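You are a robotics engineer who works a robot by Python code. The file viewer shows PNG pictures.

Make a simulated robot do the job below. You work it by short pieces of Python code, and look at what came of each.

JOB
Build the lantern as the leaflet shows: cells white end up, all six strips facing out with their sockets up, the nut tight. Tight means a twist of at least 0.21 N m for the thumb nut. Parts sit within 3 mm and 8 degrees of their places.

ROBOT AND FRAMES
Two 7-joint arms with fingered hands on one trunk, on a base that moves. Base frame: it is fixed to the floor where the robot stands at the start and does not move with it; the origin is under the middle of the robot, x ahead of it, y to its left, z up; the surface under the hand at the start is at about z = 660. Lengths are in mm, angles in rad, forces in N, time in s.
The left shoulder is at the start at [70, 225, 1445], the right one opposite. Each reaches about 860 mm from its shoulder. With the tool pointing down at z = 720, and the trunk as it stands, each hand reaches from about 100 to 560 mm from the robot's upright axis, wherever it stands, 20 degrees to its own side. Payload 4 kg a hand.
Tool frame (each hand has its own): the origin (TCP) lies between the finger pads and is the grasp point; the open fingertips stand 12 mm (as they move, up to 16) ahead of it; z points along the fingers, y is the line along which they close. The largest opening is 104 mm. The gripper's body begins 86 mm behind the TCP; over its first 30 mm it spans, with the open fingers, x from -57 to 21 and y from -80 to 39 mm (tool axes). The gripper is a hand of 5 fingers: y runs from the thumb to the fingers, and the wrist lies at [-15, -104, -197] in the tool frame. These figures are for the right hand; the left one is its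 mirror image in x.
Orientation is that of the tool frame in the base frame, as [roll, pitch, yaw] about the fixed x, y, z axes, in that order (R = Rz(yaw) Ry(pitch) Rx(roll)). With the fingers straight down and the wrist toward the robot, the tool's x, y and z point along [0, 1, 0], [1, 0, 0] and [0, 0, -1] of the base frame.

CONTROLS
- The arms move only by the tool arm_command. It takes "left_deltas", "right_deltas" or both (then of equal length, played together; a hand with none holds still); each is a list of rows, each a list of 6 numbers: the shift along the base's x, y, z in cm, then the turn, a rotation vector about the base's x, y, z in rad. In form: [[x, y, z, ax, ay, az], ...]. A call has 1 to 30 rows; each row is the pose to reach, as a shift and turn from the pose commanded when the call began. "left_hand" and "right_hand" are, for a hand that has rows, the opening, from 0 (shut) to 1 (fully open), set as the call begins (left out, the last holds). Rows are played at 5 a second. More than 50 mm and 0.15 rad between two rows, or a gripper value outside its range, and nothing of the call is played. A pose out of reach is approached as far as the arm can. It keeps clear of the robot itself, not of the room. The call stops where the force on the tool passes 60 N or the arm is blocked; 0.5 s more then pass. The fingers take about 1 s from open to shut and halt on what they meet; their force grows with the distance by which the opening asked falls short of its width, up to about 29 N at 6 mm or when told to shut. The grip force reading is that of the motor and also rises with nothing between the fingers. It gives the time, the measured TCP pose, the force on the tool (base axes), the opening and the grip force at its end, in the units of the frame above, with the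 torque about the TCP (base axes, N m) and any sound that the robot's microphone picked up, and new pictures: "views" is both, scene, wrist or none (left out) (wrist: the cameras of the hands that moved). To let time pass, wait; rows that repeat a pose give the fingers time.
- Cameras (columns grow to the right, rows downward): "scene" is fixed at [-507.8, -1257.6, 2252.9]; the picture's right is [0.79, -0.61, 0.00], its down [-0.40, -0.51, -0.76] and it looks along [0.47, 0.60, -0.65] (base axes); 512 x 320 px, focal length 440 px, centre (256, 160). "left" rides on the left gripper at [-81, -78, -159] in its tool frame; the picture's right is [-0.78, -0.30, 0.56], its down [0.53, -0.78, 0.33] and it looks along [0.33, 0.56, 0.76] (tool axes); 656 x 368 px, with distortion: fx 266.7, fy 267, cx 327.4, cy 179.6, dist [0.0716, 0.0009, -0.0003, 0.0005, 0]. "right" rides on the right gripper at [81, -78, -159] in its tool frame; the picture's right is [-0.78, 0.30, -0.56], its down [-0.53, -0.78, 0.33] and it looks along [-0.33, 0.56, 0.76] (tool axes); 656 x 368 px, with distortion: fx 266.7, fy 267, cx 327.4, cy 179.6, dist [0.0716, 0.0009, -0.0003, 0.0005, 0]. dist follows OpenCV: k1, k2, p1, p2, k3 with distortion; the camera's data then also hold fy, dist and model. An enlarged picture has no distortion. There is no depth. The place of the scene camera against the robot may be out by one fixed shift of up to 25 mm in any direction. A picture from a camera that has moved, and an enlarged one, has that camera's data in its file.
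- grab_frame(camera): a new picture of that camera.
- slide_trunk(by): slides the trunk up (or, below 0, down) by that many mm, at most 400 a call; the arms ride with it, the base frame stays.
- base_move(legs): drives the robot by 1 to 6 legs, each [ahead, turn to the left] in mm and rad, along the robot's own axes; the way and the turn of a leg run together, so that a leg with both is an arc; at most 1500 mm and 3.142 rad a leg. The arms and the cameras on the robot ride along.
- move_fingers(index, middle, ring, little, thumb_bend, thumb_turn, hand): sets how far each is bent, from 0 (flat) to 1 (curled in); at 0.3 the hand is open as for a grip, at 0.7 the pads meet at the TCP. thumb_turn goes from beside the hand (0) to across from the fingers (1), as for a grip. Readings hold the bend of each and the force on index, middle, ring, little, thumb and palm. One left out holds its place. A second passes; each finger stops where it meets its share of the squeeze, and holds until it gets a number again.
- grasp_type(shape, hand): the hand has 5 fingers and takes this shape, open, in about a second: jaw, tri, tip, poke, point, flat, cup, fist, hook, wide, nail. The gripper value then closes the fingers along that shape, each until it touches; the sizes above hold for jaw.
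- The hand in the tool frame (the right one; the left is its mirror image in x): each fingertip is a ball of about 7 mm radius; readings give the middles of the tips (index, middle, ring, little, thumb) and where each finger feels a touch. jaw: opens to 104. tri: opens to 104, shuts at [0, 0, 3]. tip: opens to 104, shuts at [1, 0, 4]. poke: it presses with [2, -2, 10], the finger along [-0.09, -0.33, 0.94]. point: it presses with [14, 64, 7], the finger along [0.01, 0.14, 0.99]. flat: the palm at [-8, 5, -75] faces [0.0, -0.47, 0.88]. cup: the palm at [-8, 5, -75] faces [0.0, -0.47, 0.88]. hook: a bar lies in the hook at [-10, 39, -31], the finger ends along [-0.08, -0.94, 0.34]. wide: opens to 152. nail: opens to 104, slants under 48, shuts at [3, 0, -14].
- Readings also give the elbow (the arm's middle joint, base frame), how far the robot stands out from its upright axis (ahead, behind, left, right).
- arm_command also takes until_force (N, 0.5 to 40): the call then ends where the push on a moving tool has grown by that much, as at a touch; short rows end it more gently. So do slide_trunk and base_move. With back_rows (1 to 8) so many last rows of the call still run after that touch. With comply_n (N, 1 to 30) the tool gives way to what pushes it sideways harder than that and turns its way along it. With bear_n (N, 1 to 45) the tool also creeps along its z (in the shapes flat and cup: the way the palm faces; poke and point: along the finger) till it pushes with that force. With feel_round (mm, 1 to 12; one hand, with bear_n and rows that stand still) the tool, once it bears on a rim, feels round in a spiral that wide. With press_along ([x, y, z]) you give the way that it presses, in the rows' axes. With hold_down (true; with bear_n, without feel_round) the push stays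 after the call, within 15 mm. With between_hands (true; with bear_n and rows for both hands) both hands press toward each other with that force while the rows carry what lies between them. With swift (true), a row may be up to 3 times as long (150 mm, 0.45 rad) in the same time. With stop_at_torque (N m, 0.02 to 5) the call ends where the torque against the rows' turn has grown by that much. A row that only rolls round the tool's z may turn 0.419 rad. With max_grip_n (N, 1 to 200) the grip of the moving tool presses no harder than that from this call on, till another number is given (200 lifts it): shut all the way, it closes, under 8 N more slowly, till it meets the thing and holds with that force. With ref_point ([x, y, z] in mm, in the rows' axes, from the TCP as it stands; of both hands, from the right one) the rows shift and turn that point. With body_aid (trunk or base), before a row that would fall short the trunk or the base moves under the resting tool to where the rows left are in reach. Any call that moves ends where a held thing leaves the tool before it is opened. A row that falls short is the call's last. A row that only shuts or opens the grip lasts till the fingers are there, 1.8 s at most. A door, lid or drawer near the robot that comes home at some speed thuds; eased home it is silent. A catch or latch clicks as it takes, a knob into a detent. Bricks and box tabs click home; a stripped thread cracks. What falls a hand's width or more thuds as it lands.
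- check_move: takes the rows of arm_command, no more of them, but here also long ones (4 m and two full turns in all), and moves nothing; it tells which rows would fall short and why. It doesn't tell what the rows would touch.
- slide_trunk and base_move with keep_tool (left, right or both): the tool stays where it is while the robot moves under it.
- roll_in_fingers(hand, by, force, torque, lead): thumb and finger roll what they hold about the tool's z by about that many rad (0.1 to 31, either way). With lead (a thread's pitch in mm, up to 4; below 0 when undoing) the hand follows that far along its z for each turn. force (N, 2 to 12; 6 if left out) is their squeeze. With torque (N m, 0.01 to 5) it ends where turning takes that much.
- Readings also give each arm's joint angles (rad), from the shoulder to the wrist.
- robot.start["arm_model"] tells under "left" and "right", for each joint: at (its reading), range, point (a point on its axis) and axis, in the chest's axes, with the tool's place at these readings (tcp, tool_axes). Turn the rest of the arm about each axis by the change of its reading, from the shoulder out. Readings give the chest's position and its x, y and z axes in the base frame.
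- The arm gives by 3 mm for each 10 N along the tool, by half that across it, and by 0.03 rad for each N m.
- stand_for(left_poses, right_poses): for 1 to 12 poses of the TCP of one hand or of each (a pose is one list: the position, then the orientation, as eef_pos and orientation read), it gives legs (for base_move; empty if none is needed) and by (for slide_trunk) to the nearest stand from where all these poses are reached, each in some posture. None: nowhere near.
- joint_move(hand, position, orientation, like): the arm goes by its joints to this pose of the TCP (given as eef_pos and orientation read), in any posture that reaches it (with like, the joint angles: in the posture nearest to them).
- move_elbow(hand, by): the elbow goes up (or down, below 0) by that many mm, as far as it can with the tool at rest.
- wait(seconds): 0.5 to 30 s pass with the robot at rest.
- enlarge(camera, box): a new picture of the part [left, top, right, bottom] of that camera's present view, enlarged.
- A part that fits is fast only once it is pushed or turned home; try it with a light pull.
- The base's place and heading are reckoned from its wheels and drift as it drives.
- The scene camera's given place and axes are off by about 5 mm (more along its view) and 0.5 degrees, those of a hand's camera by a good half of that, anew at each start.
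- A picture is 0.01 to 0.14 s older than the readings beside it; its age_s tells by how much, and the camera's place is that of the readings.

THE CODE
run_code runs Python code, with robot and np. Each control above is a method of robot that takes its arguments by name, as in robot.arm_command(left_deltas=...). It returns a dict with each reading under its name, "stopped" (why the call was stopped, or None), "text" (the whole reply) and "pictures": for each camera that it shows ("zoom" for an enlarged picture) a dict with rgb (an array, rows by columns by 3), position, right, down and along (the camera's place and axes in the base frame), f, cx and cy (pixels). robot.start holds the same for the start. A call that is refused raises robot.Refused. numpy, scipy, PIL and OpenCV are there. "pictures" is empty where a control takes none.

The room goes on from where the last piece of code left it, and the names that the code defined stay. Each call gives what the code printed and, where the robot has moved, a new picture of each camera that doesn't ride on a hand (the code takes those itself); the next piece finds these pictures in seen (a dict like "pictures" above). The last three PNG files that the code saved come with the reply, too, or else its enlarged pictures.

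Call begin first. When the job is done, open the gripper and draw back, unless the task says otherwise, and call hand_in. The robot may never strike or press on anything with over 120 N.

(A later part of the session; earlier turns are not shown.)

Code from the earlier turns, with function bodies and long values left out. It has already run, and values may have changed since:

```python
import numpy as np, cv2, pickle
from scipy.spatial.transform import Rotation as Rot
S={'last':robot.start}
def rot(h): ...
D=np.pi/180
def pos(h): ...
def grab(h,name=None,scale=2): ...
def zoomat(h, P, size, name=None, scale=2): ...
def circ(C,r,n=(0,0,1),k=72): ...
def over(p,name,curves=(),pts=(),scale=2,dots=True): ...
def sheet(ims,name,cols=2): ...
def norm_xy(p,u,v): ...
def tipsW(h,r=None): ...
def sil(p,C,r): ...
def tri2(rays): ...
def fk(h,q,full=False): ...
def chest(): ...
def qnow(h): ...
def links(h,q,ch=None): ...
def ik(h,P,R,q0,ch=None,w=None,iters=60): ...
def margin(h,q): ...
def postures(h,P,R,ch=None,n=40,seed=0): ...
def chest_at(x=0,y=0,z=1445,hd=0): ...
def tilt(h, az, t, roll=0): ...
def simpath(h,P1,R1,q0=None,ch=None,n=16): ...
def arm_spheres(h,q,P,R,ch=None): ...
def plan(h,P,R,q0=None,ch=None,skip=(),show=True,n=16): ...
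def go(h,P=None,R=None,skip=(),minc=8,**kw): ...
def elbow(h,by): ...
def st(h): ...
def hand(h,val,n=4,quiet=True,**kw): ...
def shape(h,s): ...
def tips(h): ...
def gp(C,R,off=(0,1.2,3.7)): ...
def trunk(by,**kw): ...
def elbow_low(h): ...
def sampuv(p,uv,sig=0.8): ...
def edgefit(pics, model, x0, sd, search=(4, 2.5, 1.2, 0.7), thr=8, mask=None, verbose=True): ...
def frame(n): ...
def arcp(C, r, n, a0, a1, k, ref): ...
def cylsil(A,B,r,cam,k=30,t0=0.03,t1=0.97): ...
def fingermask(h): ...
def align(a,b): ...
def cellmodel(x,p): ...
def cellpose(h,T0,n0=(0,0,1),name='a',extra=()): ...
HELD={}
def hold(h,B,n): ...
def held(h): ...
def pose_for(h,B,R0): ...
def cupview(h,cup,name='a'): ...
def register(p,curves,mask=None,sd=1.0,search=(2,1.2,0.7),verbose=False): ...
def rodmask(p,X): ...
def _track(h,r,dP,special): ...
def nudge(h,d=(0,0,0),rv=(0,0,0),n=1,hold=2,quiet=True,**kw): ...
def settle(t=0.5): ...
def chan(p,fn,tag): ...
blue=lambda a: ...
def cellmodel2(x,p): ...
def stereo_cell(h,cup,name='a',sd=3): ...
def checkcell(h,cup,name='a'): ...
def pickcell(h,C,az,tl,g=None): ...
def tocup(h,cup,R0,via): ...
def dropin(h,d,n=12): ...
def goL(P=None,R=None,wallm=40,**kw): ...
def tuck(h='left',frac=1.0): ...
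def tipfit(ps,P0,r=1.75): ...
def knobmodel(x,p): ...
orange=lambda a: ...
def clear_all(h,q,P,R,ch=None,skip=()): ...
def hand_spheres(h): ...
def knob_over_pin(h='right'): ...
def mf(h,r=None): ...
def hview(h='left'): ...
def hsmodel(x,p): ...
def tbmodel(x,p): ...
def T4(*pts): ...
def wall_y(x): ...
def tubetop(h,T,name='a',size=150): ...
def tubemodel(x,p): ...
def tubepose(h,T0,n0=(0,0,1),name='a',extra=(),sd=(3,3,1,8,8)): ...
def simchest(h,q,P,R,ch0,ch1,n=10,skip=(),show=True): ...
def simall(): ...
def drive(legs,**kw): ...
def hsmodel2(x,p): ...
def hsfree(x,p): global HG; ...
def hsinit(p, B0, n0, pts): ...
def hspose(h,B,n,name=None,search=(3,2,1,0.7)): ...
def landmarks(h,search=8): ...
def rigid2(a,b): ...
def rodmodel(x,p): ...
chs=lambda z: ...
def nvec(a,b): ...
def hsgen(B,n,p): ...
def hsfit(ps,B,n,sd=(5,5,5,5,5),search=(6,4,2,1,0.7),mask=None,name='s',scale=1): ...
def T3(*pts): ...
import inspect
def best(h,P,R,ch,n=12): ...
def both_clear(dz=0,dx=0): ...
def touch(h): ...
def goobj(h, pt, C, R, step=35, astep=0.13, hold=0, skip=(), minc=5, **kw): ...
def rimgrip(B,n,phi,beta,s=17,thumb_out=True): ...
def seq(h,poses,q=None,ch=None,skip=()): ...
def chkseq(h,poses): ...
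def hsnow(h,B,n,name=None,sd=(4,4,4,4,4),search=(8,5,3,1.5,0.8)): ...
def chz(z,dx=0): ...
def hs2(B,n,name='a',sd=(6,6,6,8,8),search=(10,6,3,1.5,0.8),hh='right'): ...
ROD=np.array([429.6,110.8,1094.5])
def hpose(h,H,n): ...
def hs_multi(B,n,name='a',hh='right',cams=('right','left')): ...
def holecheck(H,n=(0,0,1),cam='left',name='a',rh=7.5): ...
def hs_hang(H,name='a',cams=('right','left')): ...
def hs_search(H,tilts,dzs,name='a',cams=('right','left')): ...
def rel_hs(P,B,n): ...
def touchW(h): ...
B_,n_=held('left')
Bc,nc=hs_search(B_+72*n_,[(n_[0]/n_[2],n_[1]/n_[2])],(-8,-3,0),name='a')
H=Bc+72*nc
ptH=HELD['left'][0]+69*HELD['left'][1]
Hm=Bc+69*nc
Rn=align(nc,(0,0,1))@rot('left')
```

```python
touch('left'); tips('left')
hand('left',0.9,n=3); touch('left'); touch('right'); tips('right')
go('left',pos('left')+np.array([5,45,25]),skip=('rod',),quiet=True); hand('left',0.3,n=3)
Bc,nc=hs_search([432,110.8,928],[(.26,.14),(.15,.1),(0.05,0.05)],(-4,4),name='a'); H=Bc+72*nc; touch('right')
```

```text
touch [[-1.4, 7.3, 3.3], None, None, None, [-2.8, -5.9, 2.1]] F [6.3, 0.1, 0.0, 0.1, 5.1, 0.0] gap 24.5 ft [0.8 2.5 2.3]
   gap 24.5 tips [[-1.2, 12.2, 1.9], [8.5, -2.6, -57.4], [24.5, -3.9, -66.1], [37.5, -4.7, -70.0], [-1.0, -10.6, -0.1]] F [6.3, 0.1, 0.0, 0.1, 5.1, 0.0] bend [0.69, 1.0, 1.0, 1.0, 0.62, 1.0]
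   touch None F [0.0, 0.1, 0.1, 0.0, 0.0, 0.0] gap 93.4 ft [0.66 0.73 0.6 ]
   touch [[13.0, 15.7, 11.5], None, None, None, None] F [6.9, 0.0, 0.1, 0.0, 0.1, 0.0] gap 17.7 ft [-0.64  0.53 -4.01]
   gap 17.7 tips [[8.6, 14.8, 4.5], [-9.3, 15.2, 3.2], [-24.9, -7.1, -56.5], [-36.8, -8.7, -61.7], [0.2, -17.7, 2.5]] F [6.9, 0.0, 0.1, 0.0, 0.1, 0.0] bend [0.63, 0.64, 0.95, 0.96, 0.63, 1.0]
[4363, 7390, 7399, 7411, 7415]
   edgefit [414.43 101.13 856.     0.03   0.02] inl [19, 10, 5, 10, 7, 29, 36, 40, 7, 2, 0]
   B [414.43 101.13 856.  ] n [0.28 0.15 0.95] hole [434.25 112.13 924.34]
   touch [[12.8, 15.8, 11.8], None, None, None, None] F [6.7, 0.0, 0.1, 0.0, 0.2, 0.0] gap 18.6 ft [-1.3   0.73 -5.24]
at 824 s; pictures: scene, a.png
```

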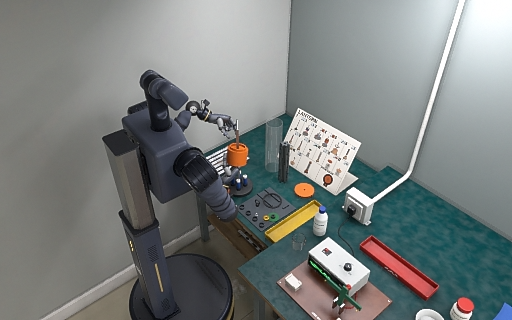

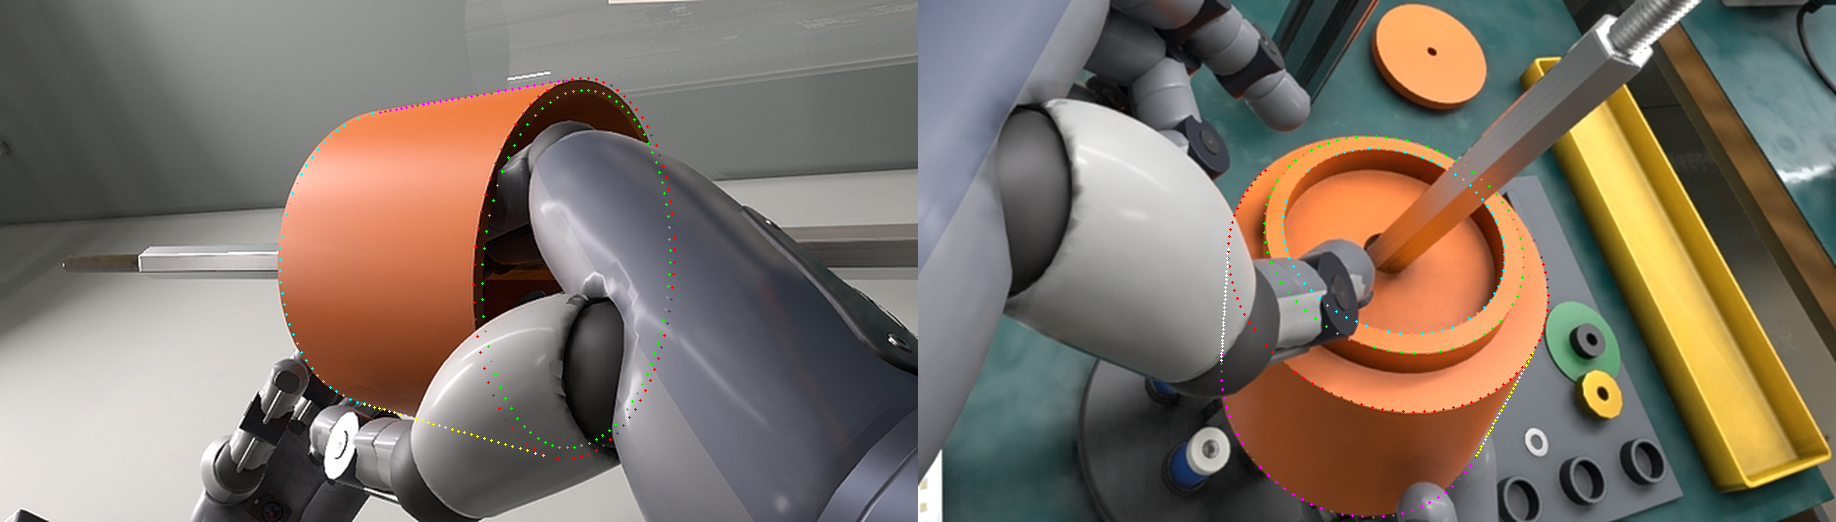

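```python
nudge('right',(0,0,-2.5),n=1,hold=1); touch('right')
hand('right',0.08,n=3,max_grip_n=15); touch('right')
hand('right',0.0,n=4,max_grip_n=15); touch('right'); tips('right')
Bc,nc=hs_search([430,110.8,932],[(.2,.12),(.1,.05),(0.0,0.0),(0,0.1)],(-7,0,7),name='a'); H=Bc+72*nc; touch('right'); print(S['last']['right_wrist_torque'])
```

```text
touch [[14.3, 18.5, 11.7], None, None, None, None] F [2.1, 0.0, 0.4, 0.0, 0.0, 0.0] gap 19.7 ft [-0.1  0.6 -1.1]
   touch [[10.4, 3.6, 4.3], [-7.3, 1.1, 4.3], [-22.8, -10.9, -41.3], None, [-0.2, 0.4, 0.0]] F [3.1, 0.6, 2.4, 0.0, 2.6, 0.0] gap 7.4 ft [ 0.97  0.62 -0.29]
   touch [[8.5, 3.4, 4.3], [-6.3, 2.5, 5.5], None, None, [-0.2, -0.2, 0.4]] F [6.5, 4.8, 0.0, 0.1, 9.9, 0.1] gap 4.9 ft [0.92 0.55 0.06]
   gap 4.9 tips [[8.3, 9.0, 3.7], [-7.6, 6.3, 2.4], [-25.3, -4.5, -66.7], [-36.4, -4.8, -70.8], [1.4, -4.4, 1.6]] F [6.5, 4.8, 0.0, 0.1, 9.9, 0.1] bend [0.69, 0.71, 1.0, 1.0, 0.69, 1.0]
[4281, 4306, 4360, 7566, 7574]
   edgefit [415.8  101.92 855.58  -0.02  -0.  ] inl [33, 8, 10, 15, 0, 43, 33, 42, 14, 19, 0]
   B [415.8  101.92 855.58] n [0.25 0.14 0.96] hole [434.12 111.92 924.49]
   touch [[8.5, 3.4, 4.3], [-6.3, 2.5, 5.5], None, None, [-0.2, -0.2, 0.4]] F [6.5, 4.8, 0.0, 0.1, 9.9, 0.1] gap 4.9 ft [0.92 0.55 0.06]
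[0.02, 0.03, -0.02]
at 828 s; pictures: scene, a.png
```

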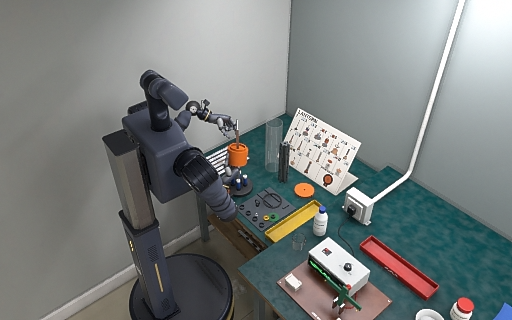

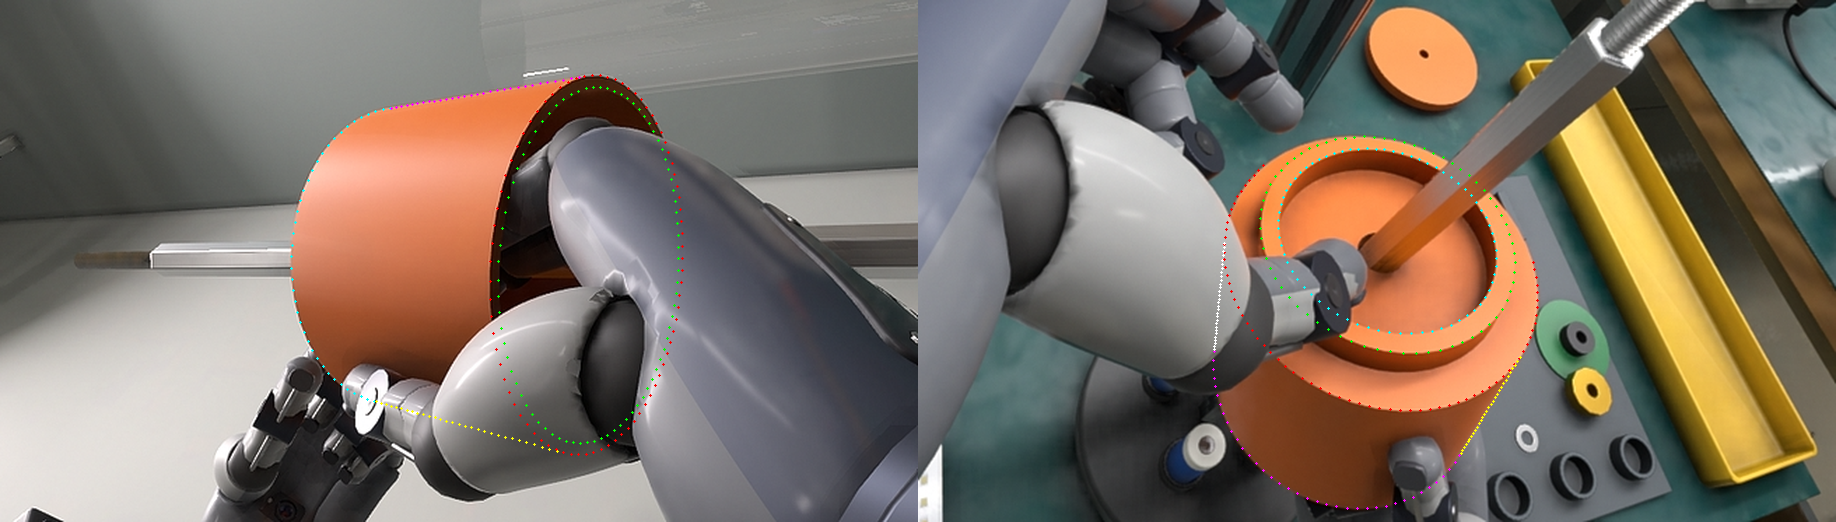

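```python
hand('right',0.0,n=4,max_grip_n=200); touch('right')
trunk(-8); touch('right')
Bc,nc=hs_search([430,110.8,925],[(.25,.14),(.12,.07),(0.0,0.0),(0,0.1)],(-7,0,7),name='a'); H=Bc+72*nc; touch('right'); print(S['last']['right_wrist_torque'])
```

```text
touch [[12.1, 4.2, 3.7], [-2.4, 0.6, 8.9], None, None, [4.3, -0.5, 1.5]] F [16.1, 12.3, 0.0, 0.1, 25.1, 0.0] gap 0.8 ft [ 1.66 -0.17 -0.37]
left pos [435.2 158.6 970.2] rpy [-175.    52.4   98.5] F [0.8, -0.1, 0.0] T [0.01, -0.02, -0.01] gap 32.1 ff [0.0, 0.0, 0.1, 0.0, 0.0, 0.1]
right pos [380.8 113.5 905.2] rpy [   0.8  -30.7 -102. ] F [5.0, 1.1, -0.1] T [-0.01, 0.05, 0.06] gap 1.0 ff [15.2, 14.7, 0.1, 0.0, 25.6, 0.0]
   chest [-28.4, 0.4, 1212.2] [-705.0, 235.0]
   touch [[10.0, 3.8, 3.9], [-3.8, 1.8, 6.0], None, None, [2.8, 1.2, 1.4]] F [15.2, 14.7, 0.1, 0.0, 25.6, 0.0] gap 1.0 ft [ 5.   1.1 -0.1]
[7674, 7675, 7675, 7679, 7682]
   edgefit [421.37 101.28 853.22  -0.     0.02] inl [33, 10, 33, 29, 0, 47, 25, 52, 14, 23, 0]
   B [421.37 101.28 853.22] n [0.16 0.15 0.98] hole [433.04 111.8  923.48]
   touch [[10.0, 3.8, 3.9], [-3.8, 1.8, 6.0], None, None, [2.8, 1.2, 1.4]] F [15.2, 14.7, 0.1, 0.0, 25.6, 0.0] gap 1.0 ft [ 5.   1.1 -0.1]
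[-0.01, 0.05, 0.06]
at 830 s; pictures: scene, a.png
```

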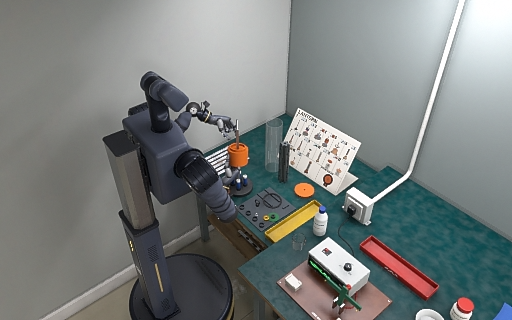

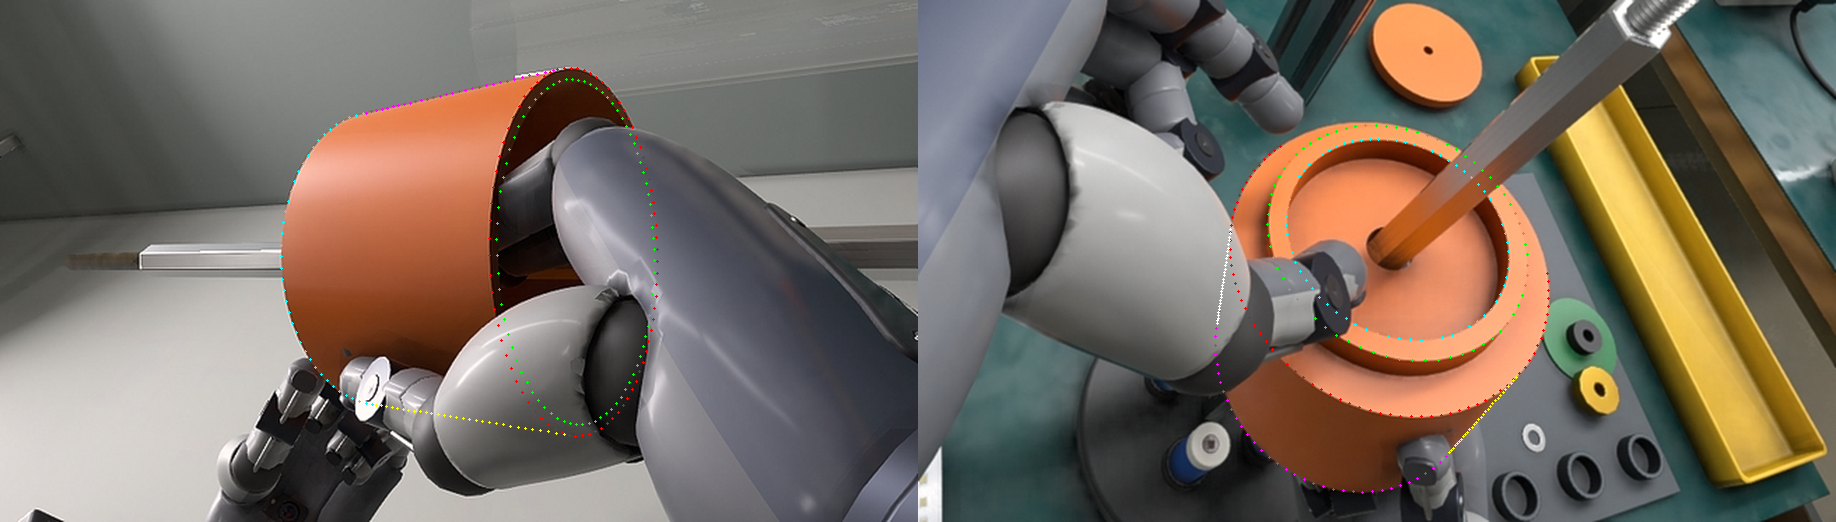

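```python
nudge('right',(2.5,0.5,0),n=1,hold=3); touch('right')
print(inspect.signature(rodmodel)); print(S['last']['robot x, y, heading'])
p=zoomat('right',[431,111,1060],90); q=zoomat('left',[431,111,1000],120)
sheet([over(p,None,[circ(ROD,4),circ([ROD[0],ROD[1],1042],6.93)],scale=1.4),over(q,None,[circ([ROD[0],ROD[1],1042],6.93),np.array([[ROD[0],ROD[1],z] for z in np.linspace(930,1042,30)])],scale=1.4)],'a')
g=grab('left'); over(g,'b',[circ([430.6,111.1,682],70),circ([349.5,100.3,700],10),circ([386.6,-96.5,668],7.8),circ([405.6,-149.7,681.3],14),circ([680.4,-118,678.6],50)]);
```

```text
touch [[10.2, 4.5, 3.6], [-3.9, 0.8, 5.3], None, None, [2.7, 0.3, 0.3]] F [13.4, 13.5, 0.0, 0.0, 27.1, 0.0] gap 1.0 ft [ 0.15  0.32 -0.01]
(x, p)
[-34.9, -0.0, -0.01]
at 831 s; pictures: scene, a.png, b.png
```

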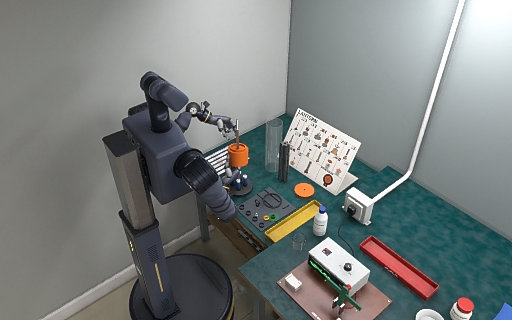

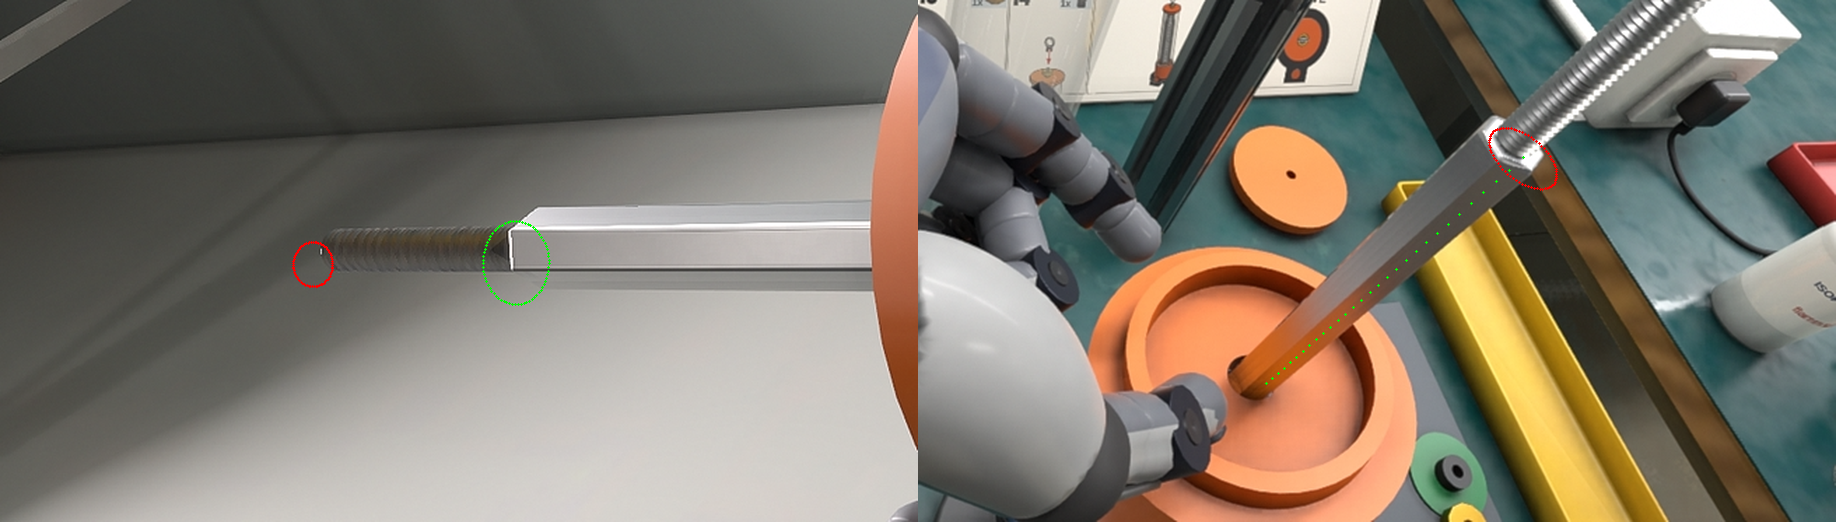

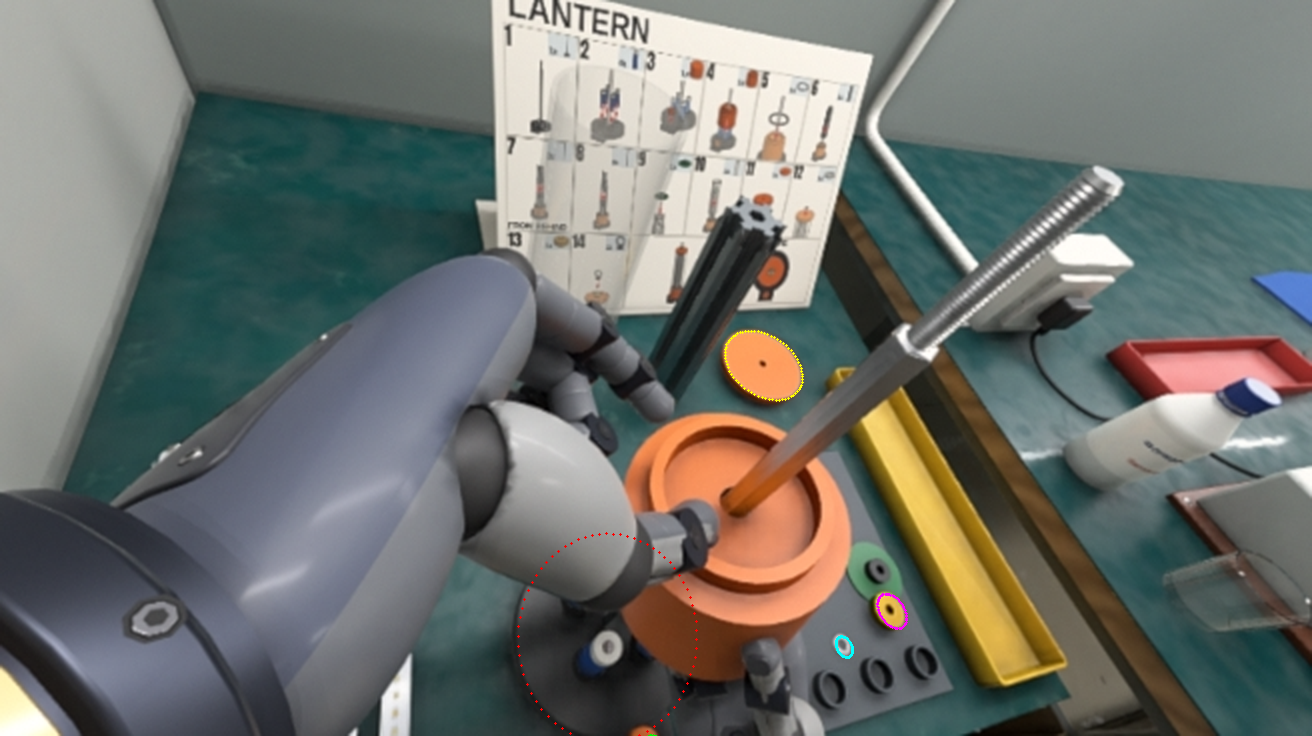

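```python
r=trunk(65,until_force=6); touch('right')
Bc,nc=hs_search([433.5,112.5,985],[(.25,.14),(.12,.14),(0.05,0.1)],(-7,0,7),name='a'); H=Bc+72*nc
RLl=tilt('left',-120,70); RLt=align((0,0,1),nc)@RLl
PL=gp(Bc+52*nc,RLt,(0,0,10))
q=seq('left',[(pos('left')+[20,60,0],rot('left')),(PL-RLt[:,2]*85,RLt),(PL,RLt),(gp([433,113,975],RLl,(0,0,10)),RLl),(gp([433,113,850],RLl,(0,0,10)),RLl)],skip=('rod',))
q=seq('left',[(gp([433,113,734],RLl,(0,0,10)),RLl)],q=q,ch=chz(1180),skip=('rod',))
```

```text
left pos [ 436.3  158.  1034.8] rpy [-175.1   52.3   98.5] F [-0.7, 0.1, 0.2] T [0.0, 0.02, 0.0] gap 32.1 ff [0.0, 0.1, 0.1, 0.0, 0.0, 0.0]
right pos [381.2 112.3 970. ] rpy [   1.   -30.7 -102.4] F [0.2, -2.6, -0.6] T [0.05, -0.01, -0.11] gap 3.3 ff [14.7, 16.8, 0.0, 0.0, 27.1, 0.0]
   chest [-29.7, 0.4, 1272.0] [-770.0, 170.0]
   touch [[8.6, 2.9, 2.7], [-17.1, 1.5, 9.2], None, None, [-1.0, -0.5, 1.3]] F [14.7, 16.8, 0.0, 0.0, 27.1, 0.0] gap 3.3 ft [ 0.2 -2.6 -0.6]
[7766, 7767, 7767, 7768, 7816]
   edgefit [419.98 101.02 915.43   0.01   0.06] inl [33, 8, 34, 29, 0, 45, 37, 59, 14, 27, 0]
   B [419.98 101.02 915.43] n [0.19 0.15 0.97] hole [433.82 111.7  985.28]
plan left [ 456.61  218.47 1034.47] q [ 0.09  0.39  0.28  2.07  1.11 -1.42  0.57] elb [ 90. 355. 972.] err 0.000 marg 0.30 {'wall': 41}
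plan left [478.9  189.35 977.35] q [ 0.43  0.32  0.15  1.15  1.65 -1.73  0.04] elb [191. 330. 997.] err 0.000 marg 0.28 {'wall': 5}
plan left [435.13 117.22 967.09] q [ 0.25  0.21  0.12  1.43  1.59 -1.62  0.13] elb [140. 294. 964.] err 0.000 marg 0.28 {'wall': 8}
plan left [437.7  121.14 978.42] q [ 0.25  0.25  0.1   1.57  1.51 -1.59  0.06] elb [140. 306. 967.] err 0.000 marg 0.39 {}
plan left [437.7  121.14 853.42] q [ 0.25  0.21  0.07  1.18  1.48 -1.52 -0.33] elb [141. 293. 964.] err 0.000 marg 0.42 {}
plan left [437.7  121.14 737.42] q [ 0.27  0.2   0.07  1.08  1.48 -1.51 -0.41] elb [147. 291. 874.] err 0.000 marg 0.48 {'base': 23, 'cells': -9, 'table': 44}
at 836 s; pictures: scene, a.png
```

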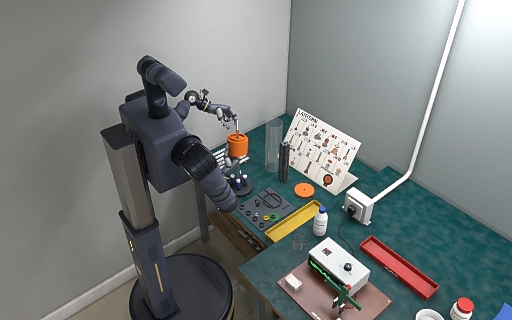

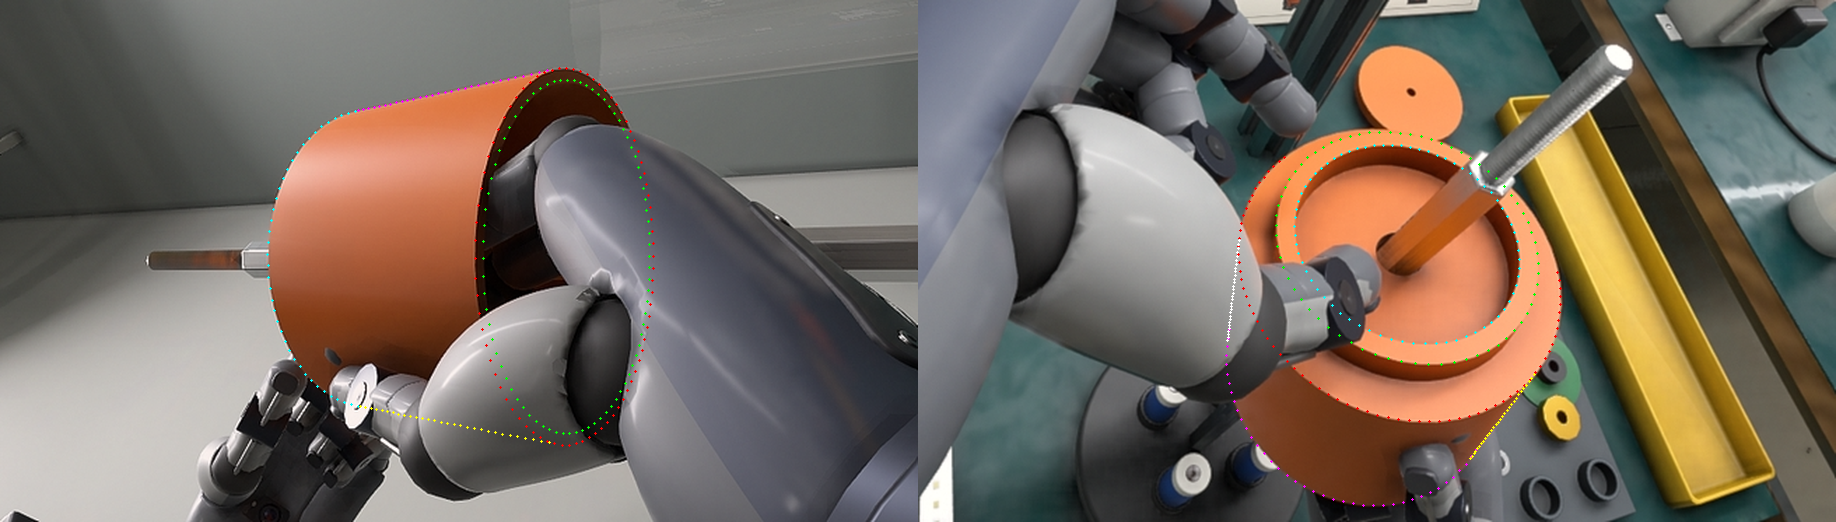

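```python
goL(pos('left')+[12,18,8],skip=('rod',),quiet=True)
shape('left','wide'); hand('left',0.86,n=2,max_grip_n=12)
goL(PL+58*nc-RLt[:,2]*30,RLt,skip=('rod',),hold=1)
Bc,nc=hs_search(H,[(nc[0]/nc[2],nc[1]/nc[2]),(0.1,0.1)],(0,),name='a'); H=Bc+72*nc; touch('right')
```

```text
left pos [ 461.5  151.3 1026.7] rpy [-143.2   81.5   95.9] F [0.3, -0.2, 0.0] T [0.0, -0.01, 0.01] gap 130.5 ff [0.0, 0.1, 0.0, 0.0, 0.0, 0.0]
    elbow [171.5, 316.7, 983.9] pred [174. 317. 984.] q [ 0.36  0.28  0.14  1.42  1.66 -1.67  0.25] {}
[5572, 5604]
   edgefit [420.05 101.04 915.43  -0.01   0.  ] inl [27, 16, 2, 29, 0, 10, 26, 42, 3, 1, 0]
   B [420.05 101.04 915.43] n [0.19 0.14 0.97] hole [433.95 111.08 985.36]
   touch [[5.7, 3.7, 3.3], [-10.0, 0.9, 3.9], [-25.3, -7.2, -44.7], None, [-1.1, -0.3, 0.5]] F [10.9, 10.8, 5.3, 0.1, 26.6, 0.0] gap 2.5 ft [-2.6 -0.7  0.1]
at 841 s; pictures: scene, a.png
```

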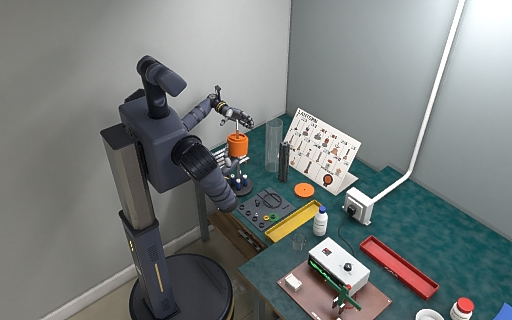

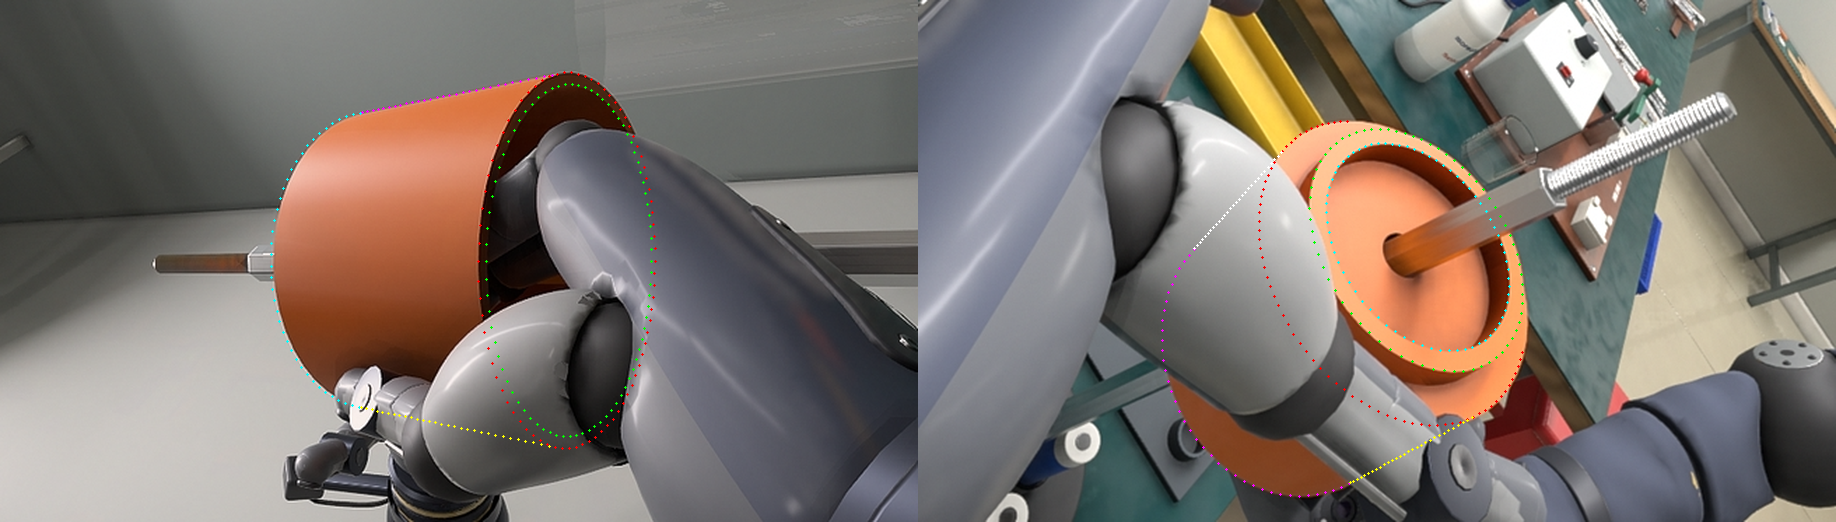

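```python
PL=gp(Bc+52*nc,RLt,(0,-1,10))
go('left',PL-RLt[:,2]*18+6*nc,RLt,skip=('rod',),quiet=True,step=15,until_force=3)
r=go('left',PL,RLt,skip=('rod',),step=6,until_force=3,hold=1); touch('left')
hand('left',0.73,n=3); touch('left'); hand('left',0.67,n=3); touch('left')
hand('left',0.0,n=4,max_grip_n=12); tips('left'); touch('left'); touch('right')
Bc,nc=hs_search(H,[(nc[0]/nc[2],nc[1]/nc[2])],(0,),name='a'); H=Bc+72*nc
print('tips',[rel_hs(t,Bc,nc) for t in tipsW('left')],'touch',[rel_hs(t,Bc,nc) for t in touchW('left')]); hold('left',Bc,nc); print(HELD['left'][0]+52*HELD['left'][1])
```

```text
left pos [436.5 115.4 967.4] rpy [-143.5   81.    95.6] F [0.8, -0.2, 0.6] T [0.01, 0.0, -0.04] gap 130.5 ff [0.0, 0.0, 0.0, 0.1, 0.0, 0.1]
    elbow [141.3, 297.9, 965.8] pred [141. 298. 966.] q [ 0.25  0.22  0.1   1.43  1.61 -1.6   0.13] {}
   touch None F [0.0, 0.0, 0.0, 0.1, 0.0, 0.1] gap 130.5 ft [ 0.8 -0.2  0.6]
   touch None F [0.1, 0.0, 0.0, 0.1, 0.0, 0.0] gap 110.7 ft [-0.09  0.04  0.19]
   touch None F [0.0, 0.1, 0.0, 0.0, 0.0, 0.0] gap 98.2 ft [ 0.16  0.35 -0.07]
   gap 92.4 tips [[-5.3, 55.9, 3.7], [11.4, 53.7, 4.4], [26.9, 50.2, -0.6], [43.7, 50.7, -15.9], [-0.2, -53.2, 2.9]] F [10.7, 1.7, 0.9, 0.1, 14.7, 0.0] bend [0.32, 0.35, 0.38, 0.37, 0.38, 0.98]
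   touch [[-8.4, 42.3, -15.9], [10.6, 47.6, 6.5], [27.3, 44.5, 1.6], None, [0.0, -47.8, -0.1]] F [10.7, 1.7, 0.9, 0.1, 14.7, 0.0] gap 92.4 ft [-1.3   1.33  0.16]
   touch [[7.6, 3.0, 4.1], [-10.1, 0.4, 3.8], [-24.9, -7.3, -44.4], None, [-1.0, 0.4, -0.8]] F [10.9, 10.9, 5.5, 0.0, 26.7, 0.1] gap 2.0 ft [-2.7  -0.86 -1.09]
[8036]
   edgefit [420.13 100.44 915.41  -0.01  -0.  ] inl [32, 18, 5, 29, 0, 47, 52, 62, 3, 7, 14]
   B [420.13 100.44 915.41] n [0.2  0.14 0.97] hole [434.35 110.88 985.22]
tips [array([-12.4,  56.7]), array([-28.3,  55.2]), array([-41.2,  54.5]), array([-51.6,  64.9]), array([-17.6,  52.9])] touch [array([-2.8, 47.9]), array([-28.3,  48.8]), array([-42.3,  48.5]), array([-16.7,  48.1])]
[ 0.08 -0.69 10.05]
at 851 s; pictures: scene, a.png
```

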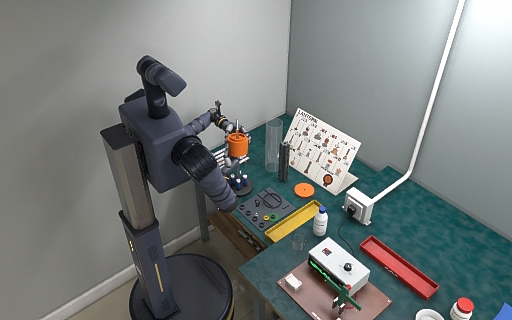

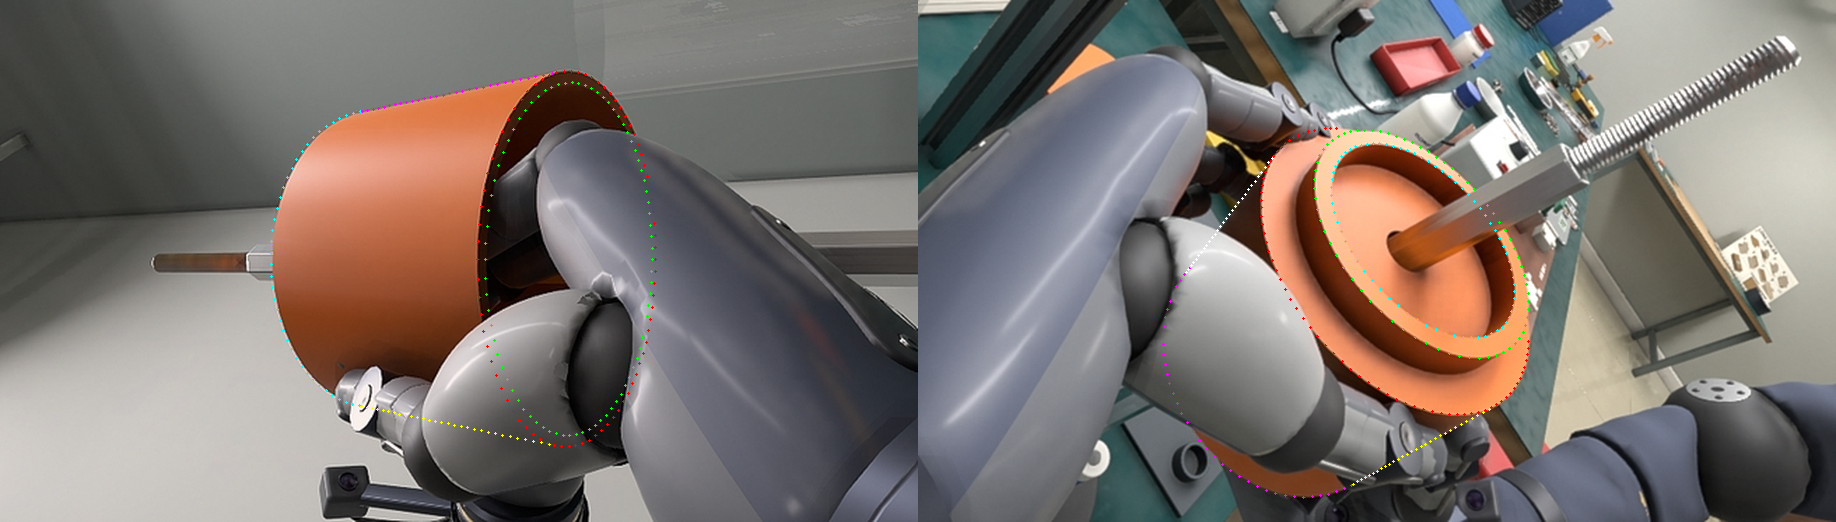

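```python
hand('right',0.06,n=2); hand('right',0.17,n=3); touch('right'); touch('left')
def chkL(name=None,cams=('right','left')):
    B_,n_=held('left'); B_,n_=hs_search(B_+72*n_,[(n_[0]/n_[2],n_[1]/n_[2])],(-4,0),name=name,cams=cams); hold('left',B_,n_)
    print('   in left tool',HELD['left'][0]+52*HELD['left'][1],HELD['left'][1],S['last']['clock']); return B_,n_
Bc,nc=chkL(); settle(3); touch('left'); touch('right'); Bc,nc=chkL('a')
```

```text
touch [None, None, [-26.3, -8.3, -41.6], None, None] F [0.1, 0.0, 1.7, 0.1, 0.0, 0.1] gap 17.4 ft [ 0.78 -0.75 -1.28]
   touch [[-8.5, 41.5, -13.8], [10.0, 45.5, 6.0], None, None, [0.1, -48.6, 0.7]] F [12.4, 0.9, 0.1, 0.1, 14.7, 0.0] gap 91.0 ft [-1.18  1.94  0.32]
[8118, 8119]
   edgefit [418.67 100.03 915.39   0.01  -0.  ] inl [29, 14, 36, 29, 0, 28, 46, 62, 3, 2, 15]
   B [418.67 100.03 915.39] n [0.2  0.15 0.97] hole [433.21 110.8  985.07]
   in left tool [ 0.21 -1.67 10.83] [-0.94  0.01 -0.35] 853.1
   touch [[-8.0, 42.6, -15.2], [9.8, 46.7, 6.2], [27.3, 43.9, 2.3], None, [-0.1, -48.5, 2.3]] F [7.5, 1.7, 0.3, 0.0, 12.7, 0.1] gap 90.7 ft [-1.41  1.96 -0.04]
   touch [None, None, [-28.1, -7.9, -45.7], None, None] F [0.0, 0.0, 3.3, 0.0, 0.0, 0.0] gap 17.4 ft [ 2.07 -0.55 -0.47]
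[8041, 8048]
   edgefit [418.65  99.53 915.83  -0.     0.01] inl [27, 11, 36, 29, 0, 42, 50, 62, 1, 8, 13]
   B [418.65  99.53 915.83] n [0.21 0.16 0.96] hole [433.93 111.1  985.23]
   in left tool [-0.01 -1.24 10.48] [-0.93  0.01 -0.36] 856.1
at 856 s; pictures: scene, a.png
```

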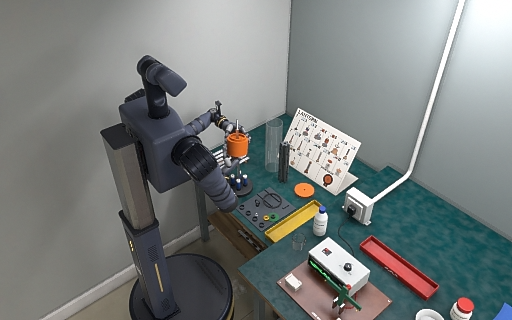

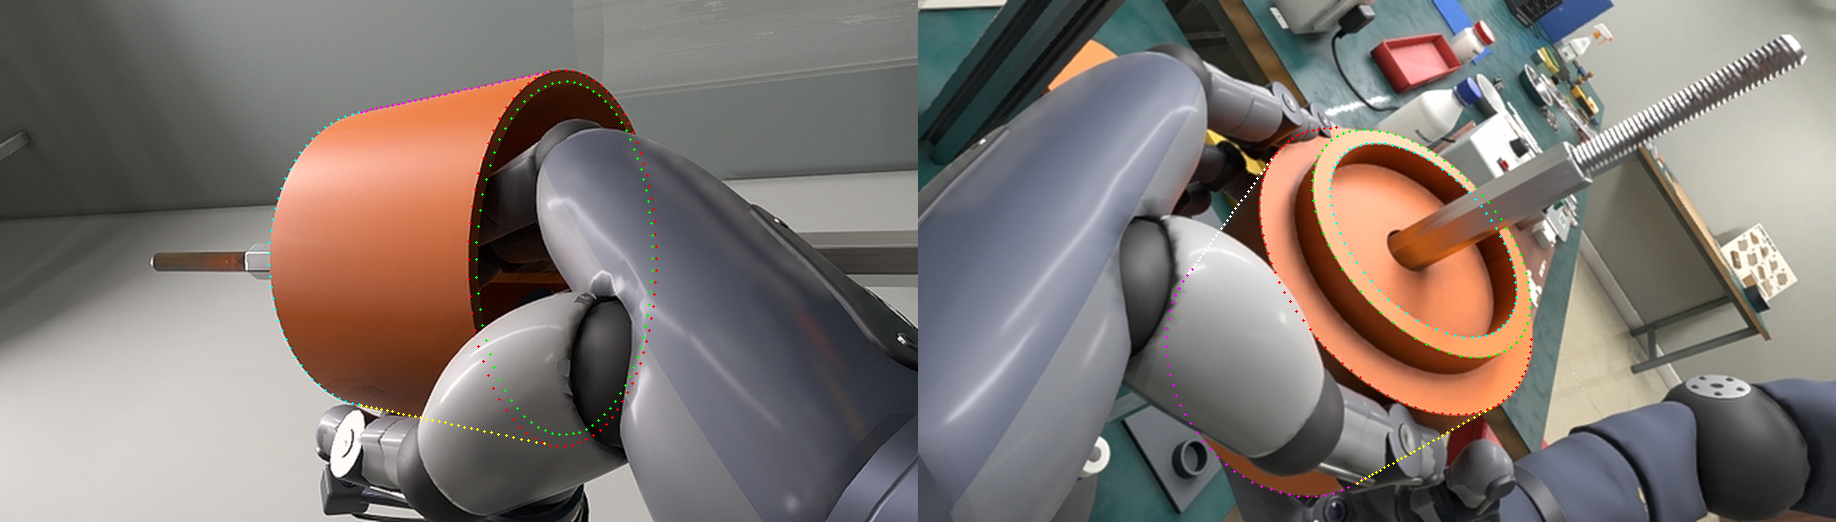

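```python
st('right'); P=pos('right'); R=rot('right')
for d in ([0,0,-20],[0,0,-45],[0,0,-68],[-5,-10,-68]):
    print(d,chkseq('right',[(P+np.array(d)*k/4,R) for k in range(1,5)])[:330])
for a in (-6,-12):
    R2=Rot.from_rotvec(R[:,1]*a*D).as_matrix()@R; print(a,R2[:,2],chkseq('right',[(P+np.array([0,0,-68])*k/4,Rot.from_rotvec(R[:,1]*a*D*k/4).as_matrix()@R) for k in range(1,5)])[:330])
print(R[:,2])
```

```text
right q [ 0.39 -0.06 -1.47  0.86  1.    1.51  1.69] elbow [166.9, -188.3, 969.6] out [550.0, 270.0, 389.0, 308.0] chest [-29.1, -0.3, 1273.6]
[0, 0, -20] every row is in reach
right fingertips at the last pose, as now bent (base frame): [[398.0, 106.0, 958.0], [401.0, 120.0, 949.0], [376.0, 108.0, 890.0], [375.0, 116.0, 879.0], [367.0, 118.0, 953.0]]
[0, 0, -45] right hand would fall short: row 2, 3, 4 (row 2: the arm would meet the robot's body; short by 7.0 mm and 0.0 rad; the last pose is in reach with the trunk moved by -50.0 mm; with body_aid the robot looks for a place from which the rows are in reach)
right fingertips at the last pose, as now bent (base frame): [[398.0, 106.0, 93
[0, 0, -68] right hand would fall short: row 2, 3, 4 (row 2: the arm would meet the robot's body; short by 19.0 mm and 0.0 rad; the last pose is in reach with the trunk moved by -100.0 mm; with body_aid the robot looks for a place from which the rows are in reach)
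right fingertips at the last pose, as now bent (base frame): [[398.0, 106.0, 
[-5, -10, -68] right hand would fall short: row 2, 3, 4 (row 2: the arm would meet the robot's body; short by 16.0 mm and 0.0 rad; the last pose is in reach with the trunk moved by -100.0 mm; with body_aid the robot looks for a place from which the rows are in reach)
right fingertips at the last pose, as now bent (base frame): [[393.0, 96.0, 9
-6 [0.11 0.59 0.8 ] right hand would fall short: row 2, 3, 4 (row 2: the arm would meet the robot's body; short by 6.0 mm and 0.017 rad; the last pose is in reach with the trunk moved by -100.0 mm; with body_aid the robot looks for a place from which the rows are in reach)
right fingertips at the last pose, as now bent (base frame): [[398.0, 106.0,
-12 [0.12 0.67 0.73] every row is in reach
right fingertips at the last pose, as now bent (base frame): [[398.0, 107.0, 911.0], [401.0, 119.0, 899.0], [373.0, 96.0, 845.0], [372.0, 101.0, 832.0], [367.0, 119.0, 904.0]]
[0.09 0.5  0.86]
at 856 s; pictures: scene
```

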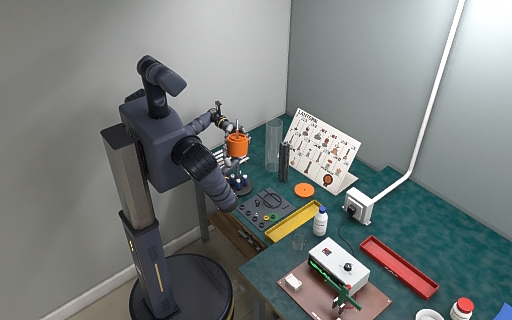

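```python
nudge('right',(0,0,-18),n=4,hold=0); touch('right'); touch('left')
ptH=HELD['left'][0]+69*HELD['left'][1]; B_,n_=held('left'); Hm=B_+69*n_
Rn=align(n_,(0,0,1))@rot('left')
goobj('left',ptH,Hm+[-0.7,0.8,0],Rn,step=4,astep=0.04,hold=2,skip=('rod',)); touch('left'); touch('right')
Bc,nc=chkL('a')
```

```text
touch None F [0.1, 0.1, 0.0, 0.0, 0.0, 0.0] gap 17.4 ft [ 0.7 -0.2  0.3]
   touch [[-7.8, 42.4, -14.4], [11.1, 48.2, 5.8], [27.4, 44.7, 2.4], None, [0.3, -48.1, 3.3]] F [8.0, 2.0, 0.7, 0.1, 13.0, 0.1] gap 91.6 ft [-1.6  2.2  0.3]
   touch [[-7.0, 43.7, -18.2], [10.0, 47.4, 6.0], [27.0, 44.1, 2.1], None, [-0.6, -47.9, 2.9]] F [8.9, 2.4, 1.2, 0.0, 12.3, 0.0] gap 90.6 ft [-0.57  0.5   0.03]
   touch [[18.3, 26.9, -49.3], None, None, None, None] F [0.4, 0.0, 0.0, 0.0, 0.1, 0.0] gap 16.8 ft [ 0.6   0.61 -0.07]
[8358, 8380]
   edgefit [430.26 104.38 914.92  -0.01  -0.  ] inl [36, 10, 11, 29, 2, 39, 55, 63, 1, 5, 10]
   B [430.26 104.38 914.92] n [0.05 0.09 0.99] hole [433.72 111.07 986.53]
   in left tool [-1.87  0.21 11.62] [-0.89  0.   -0.45] 860.4
at 860 s; pictures: scene, a.png
```

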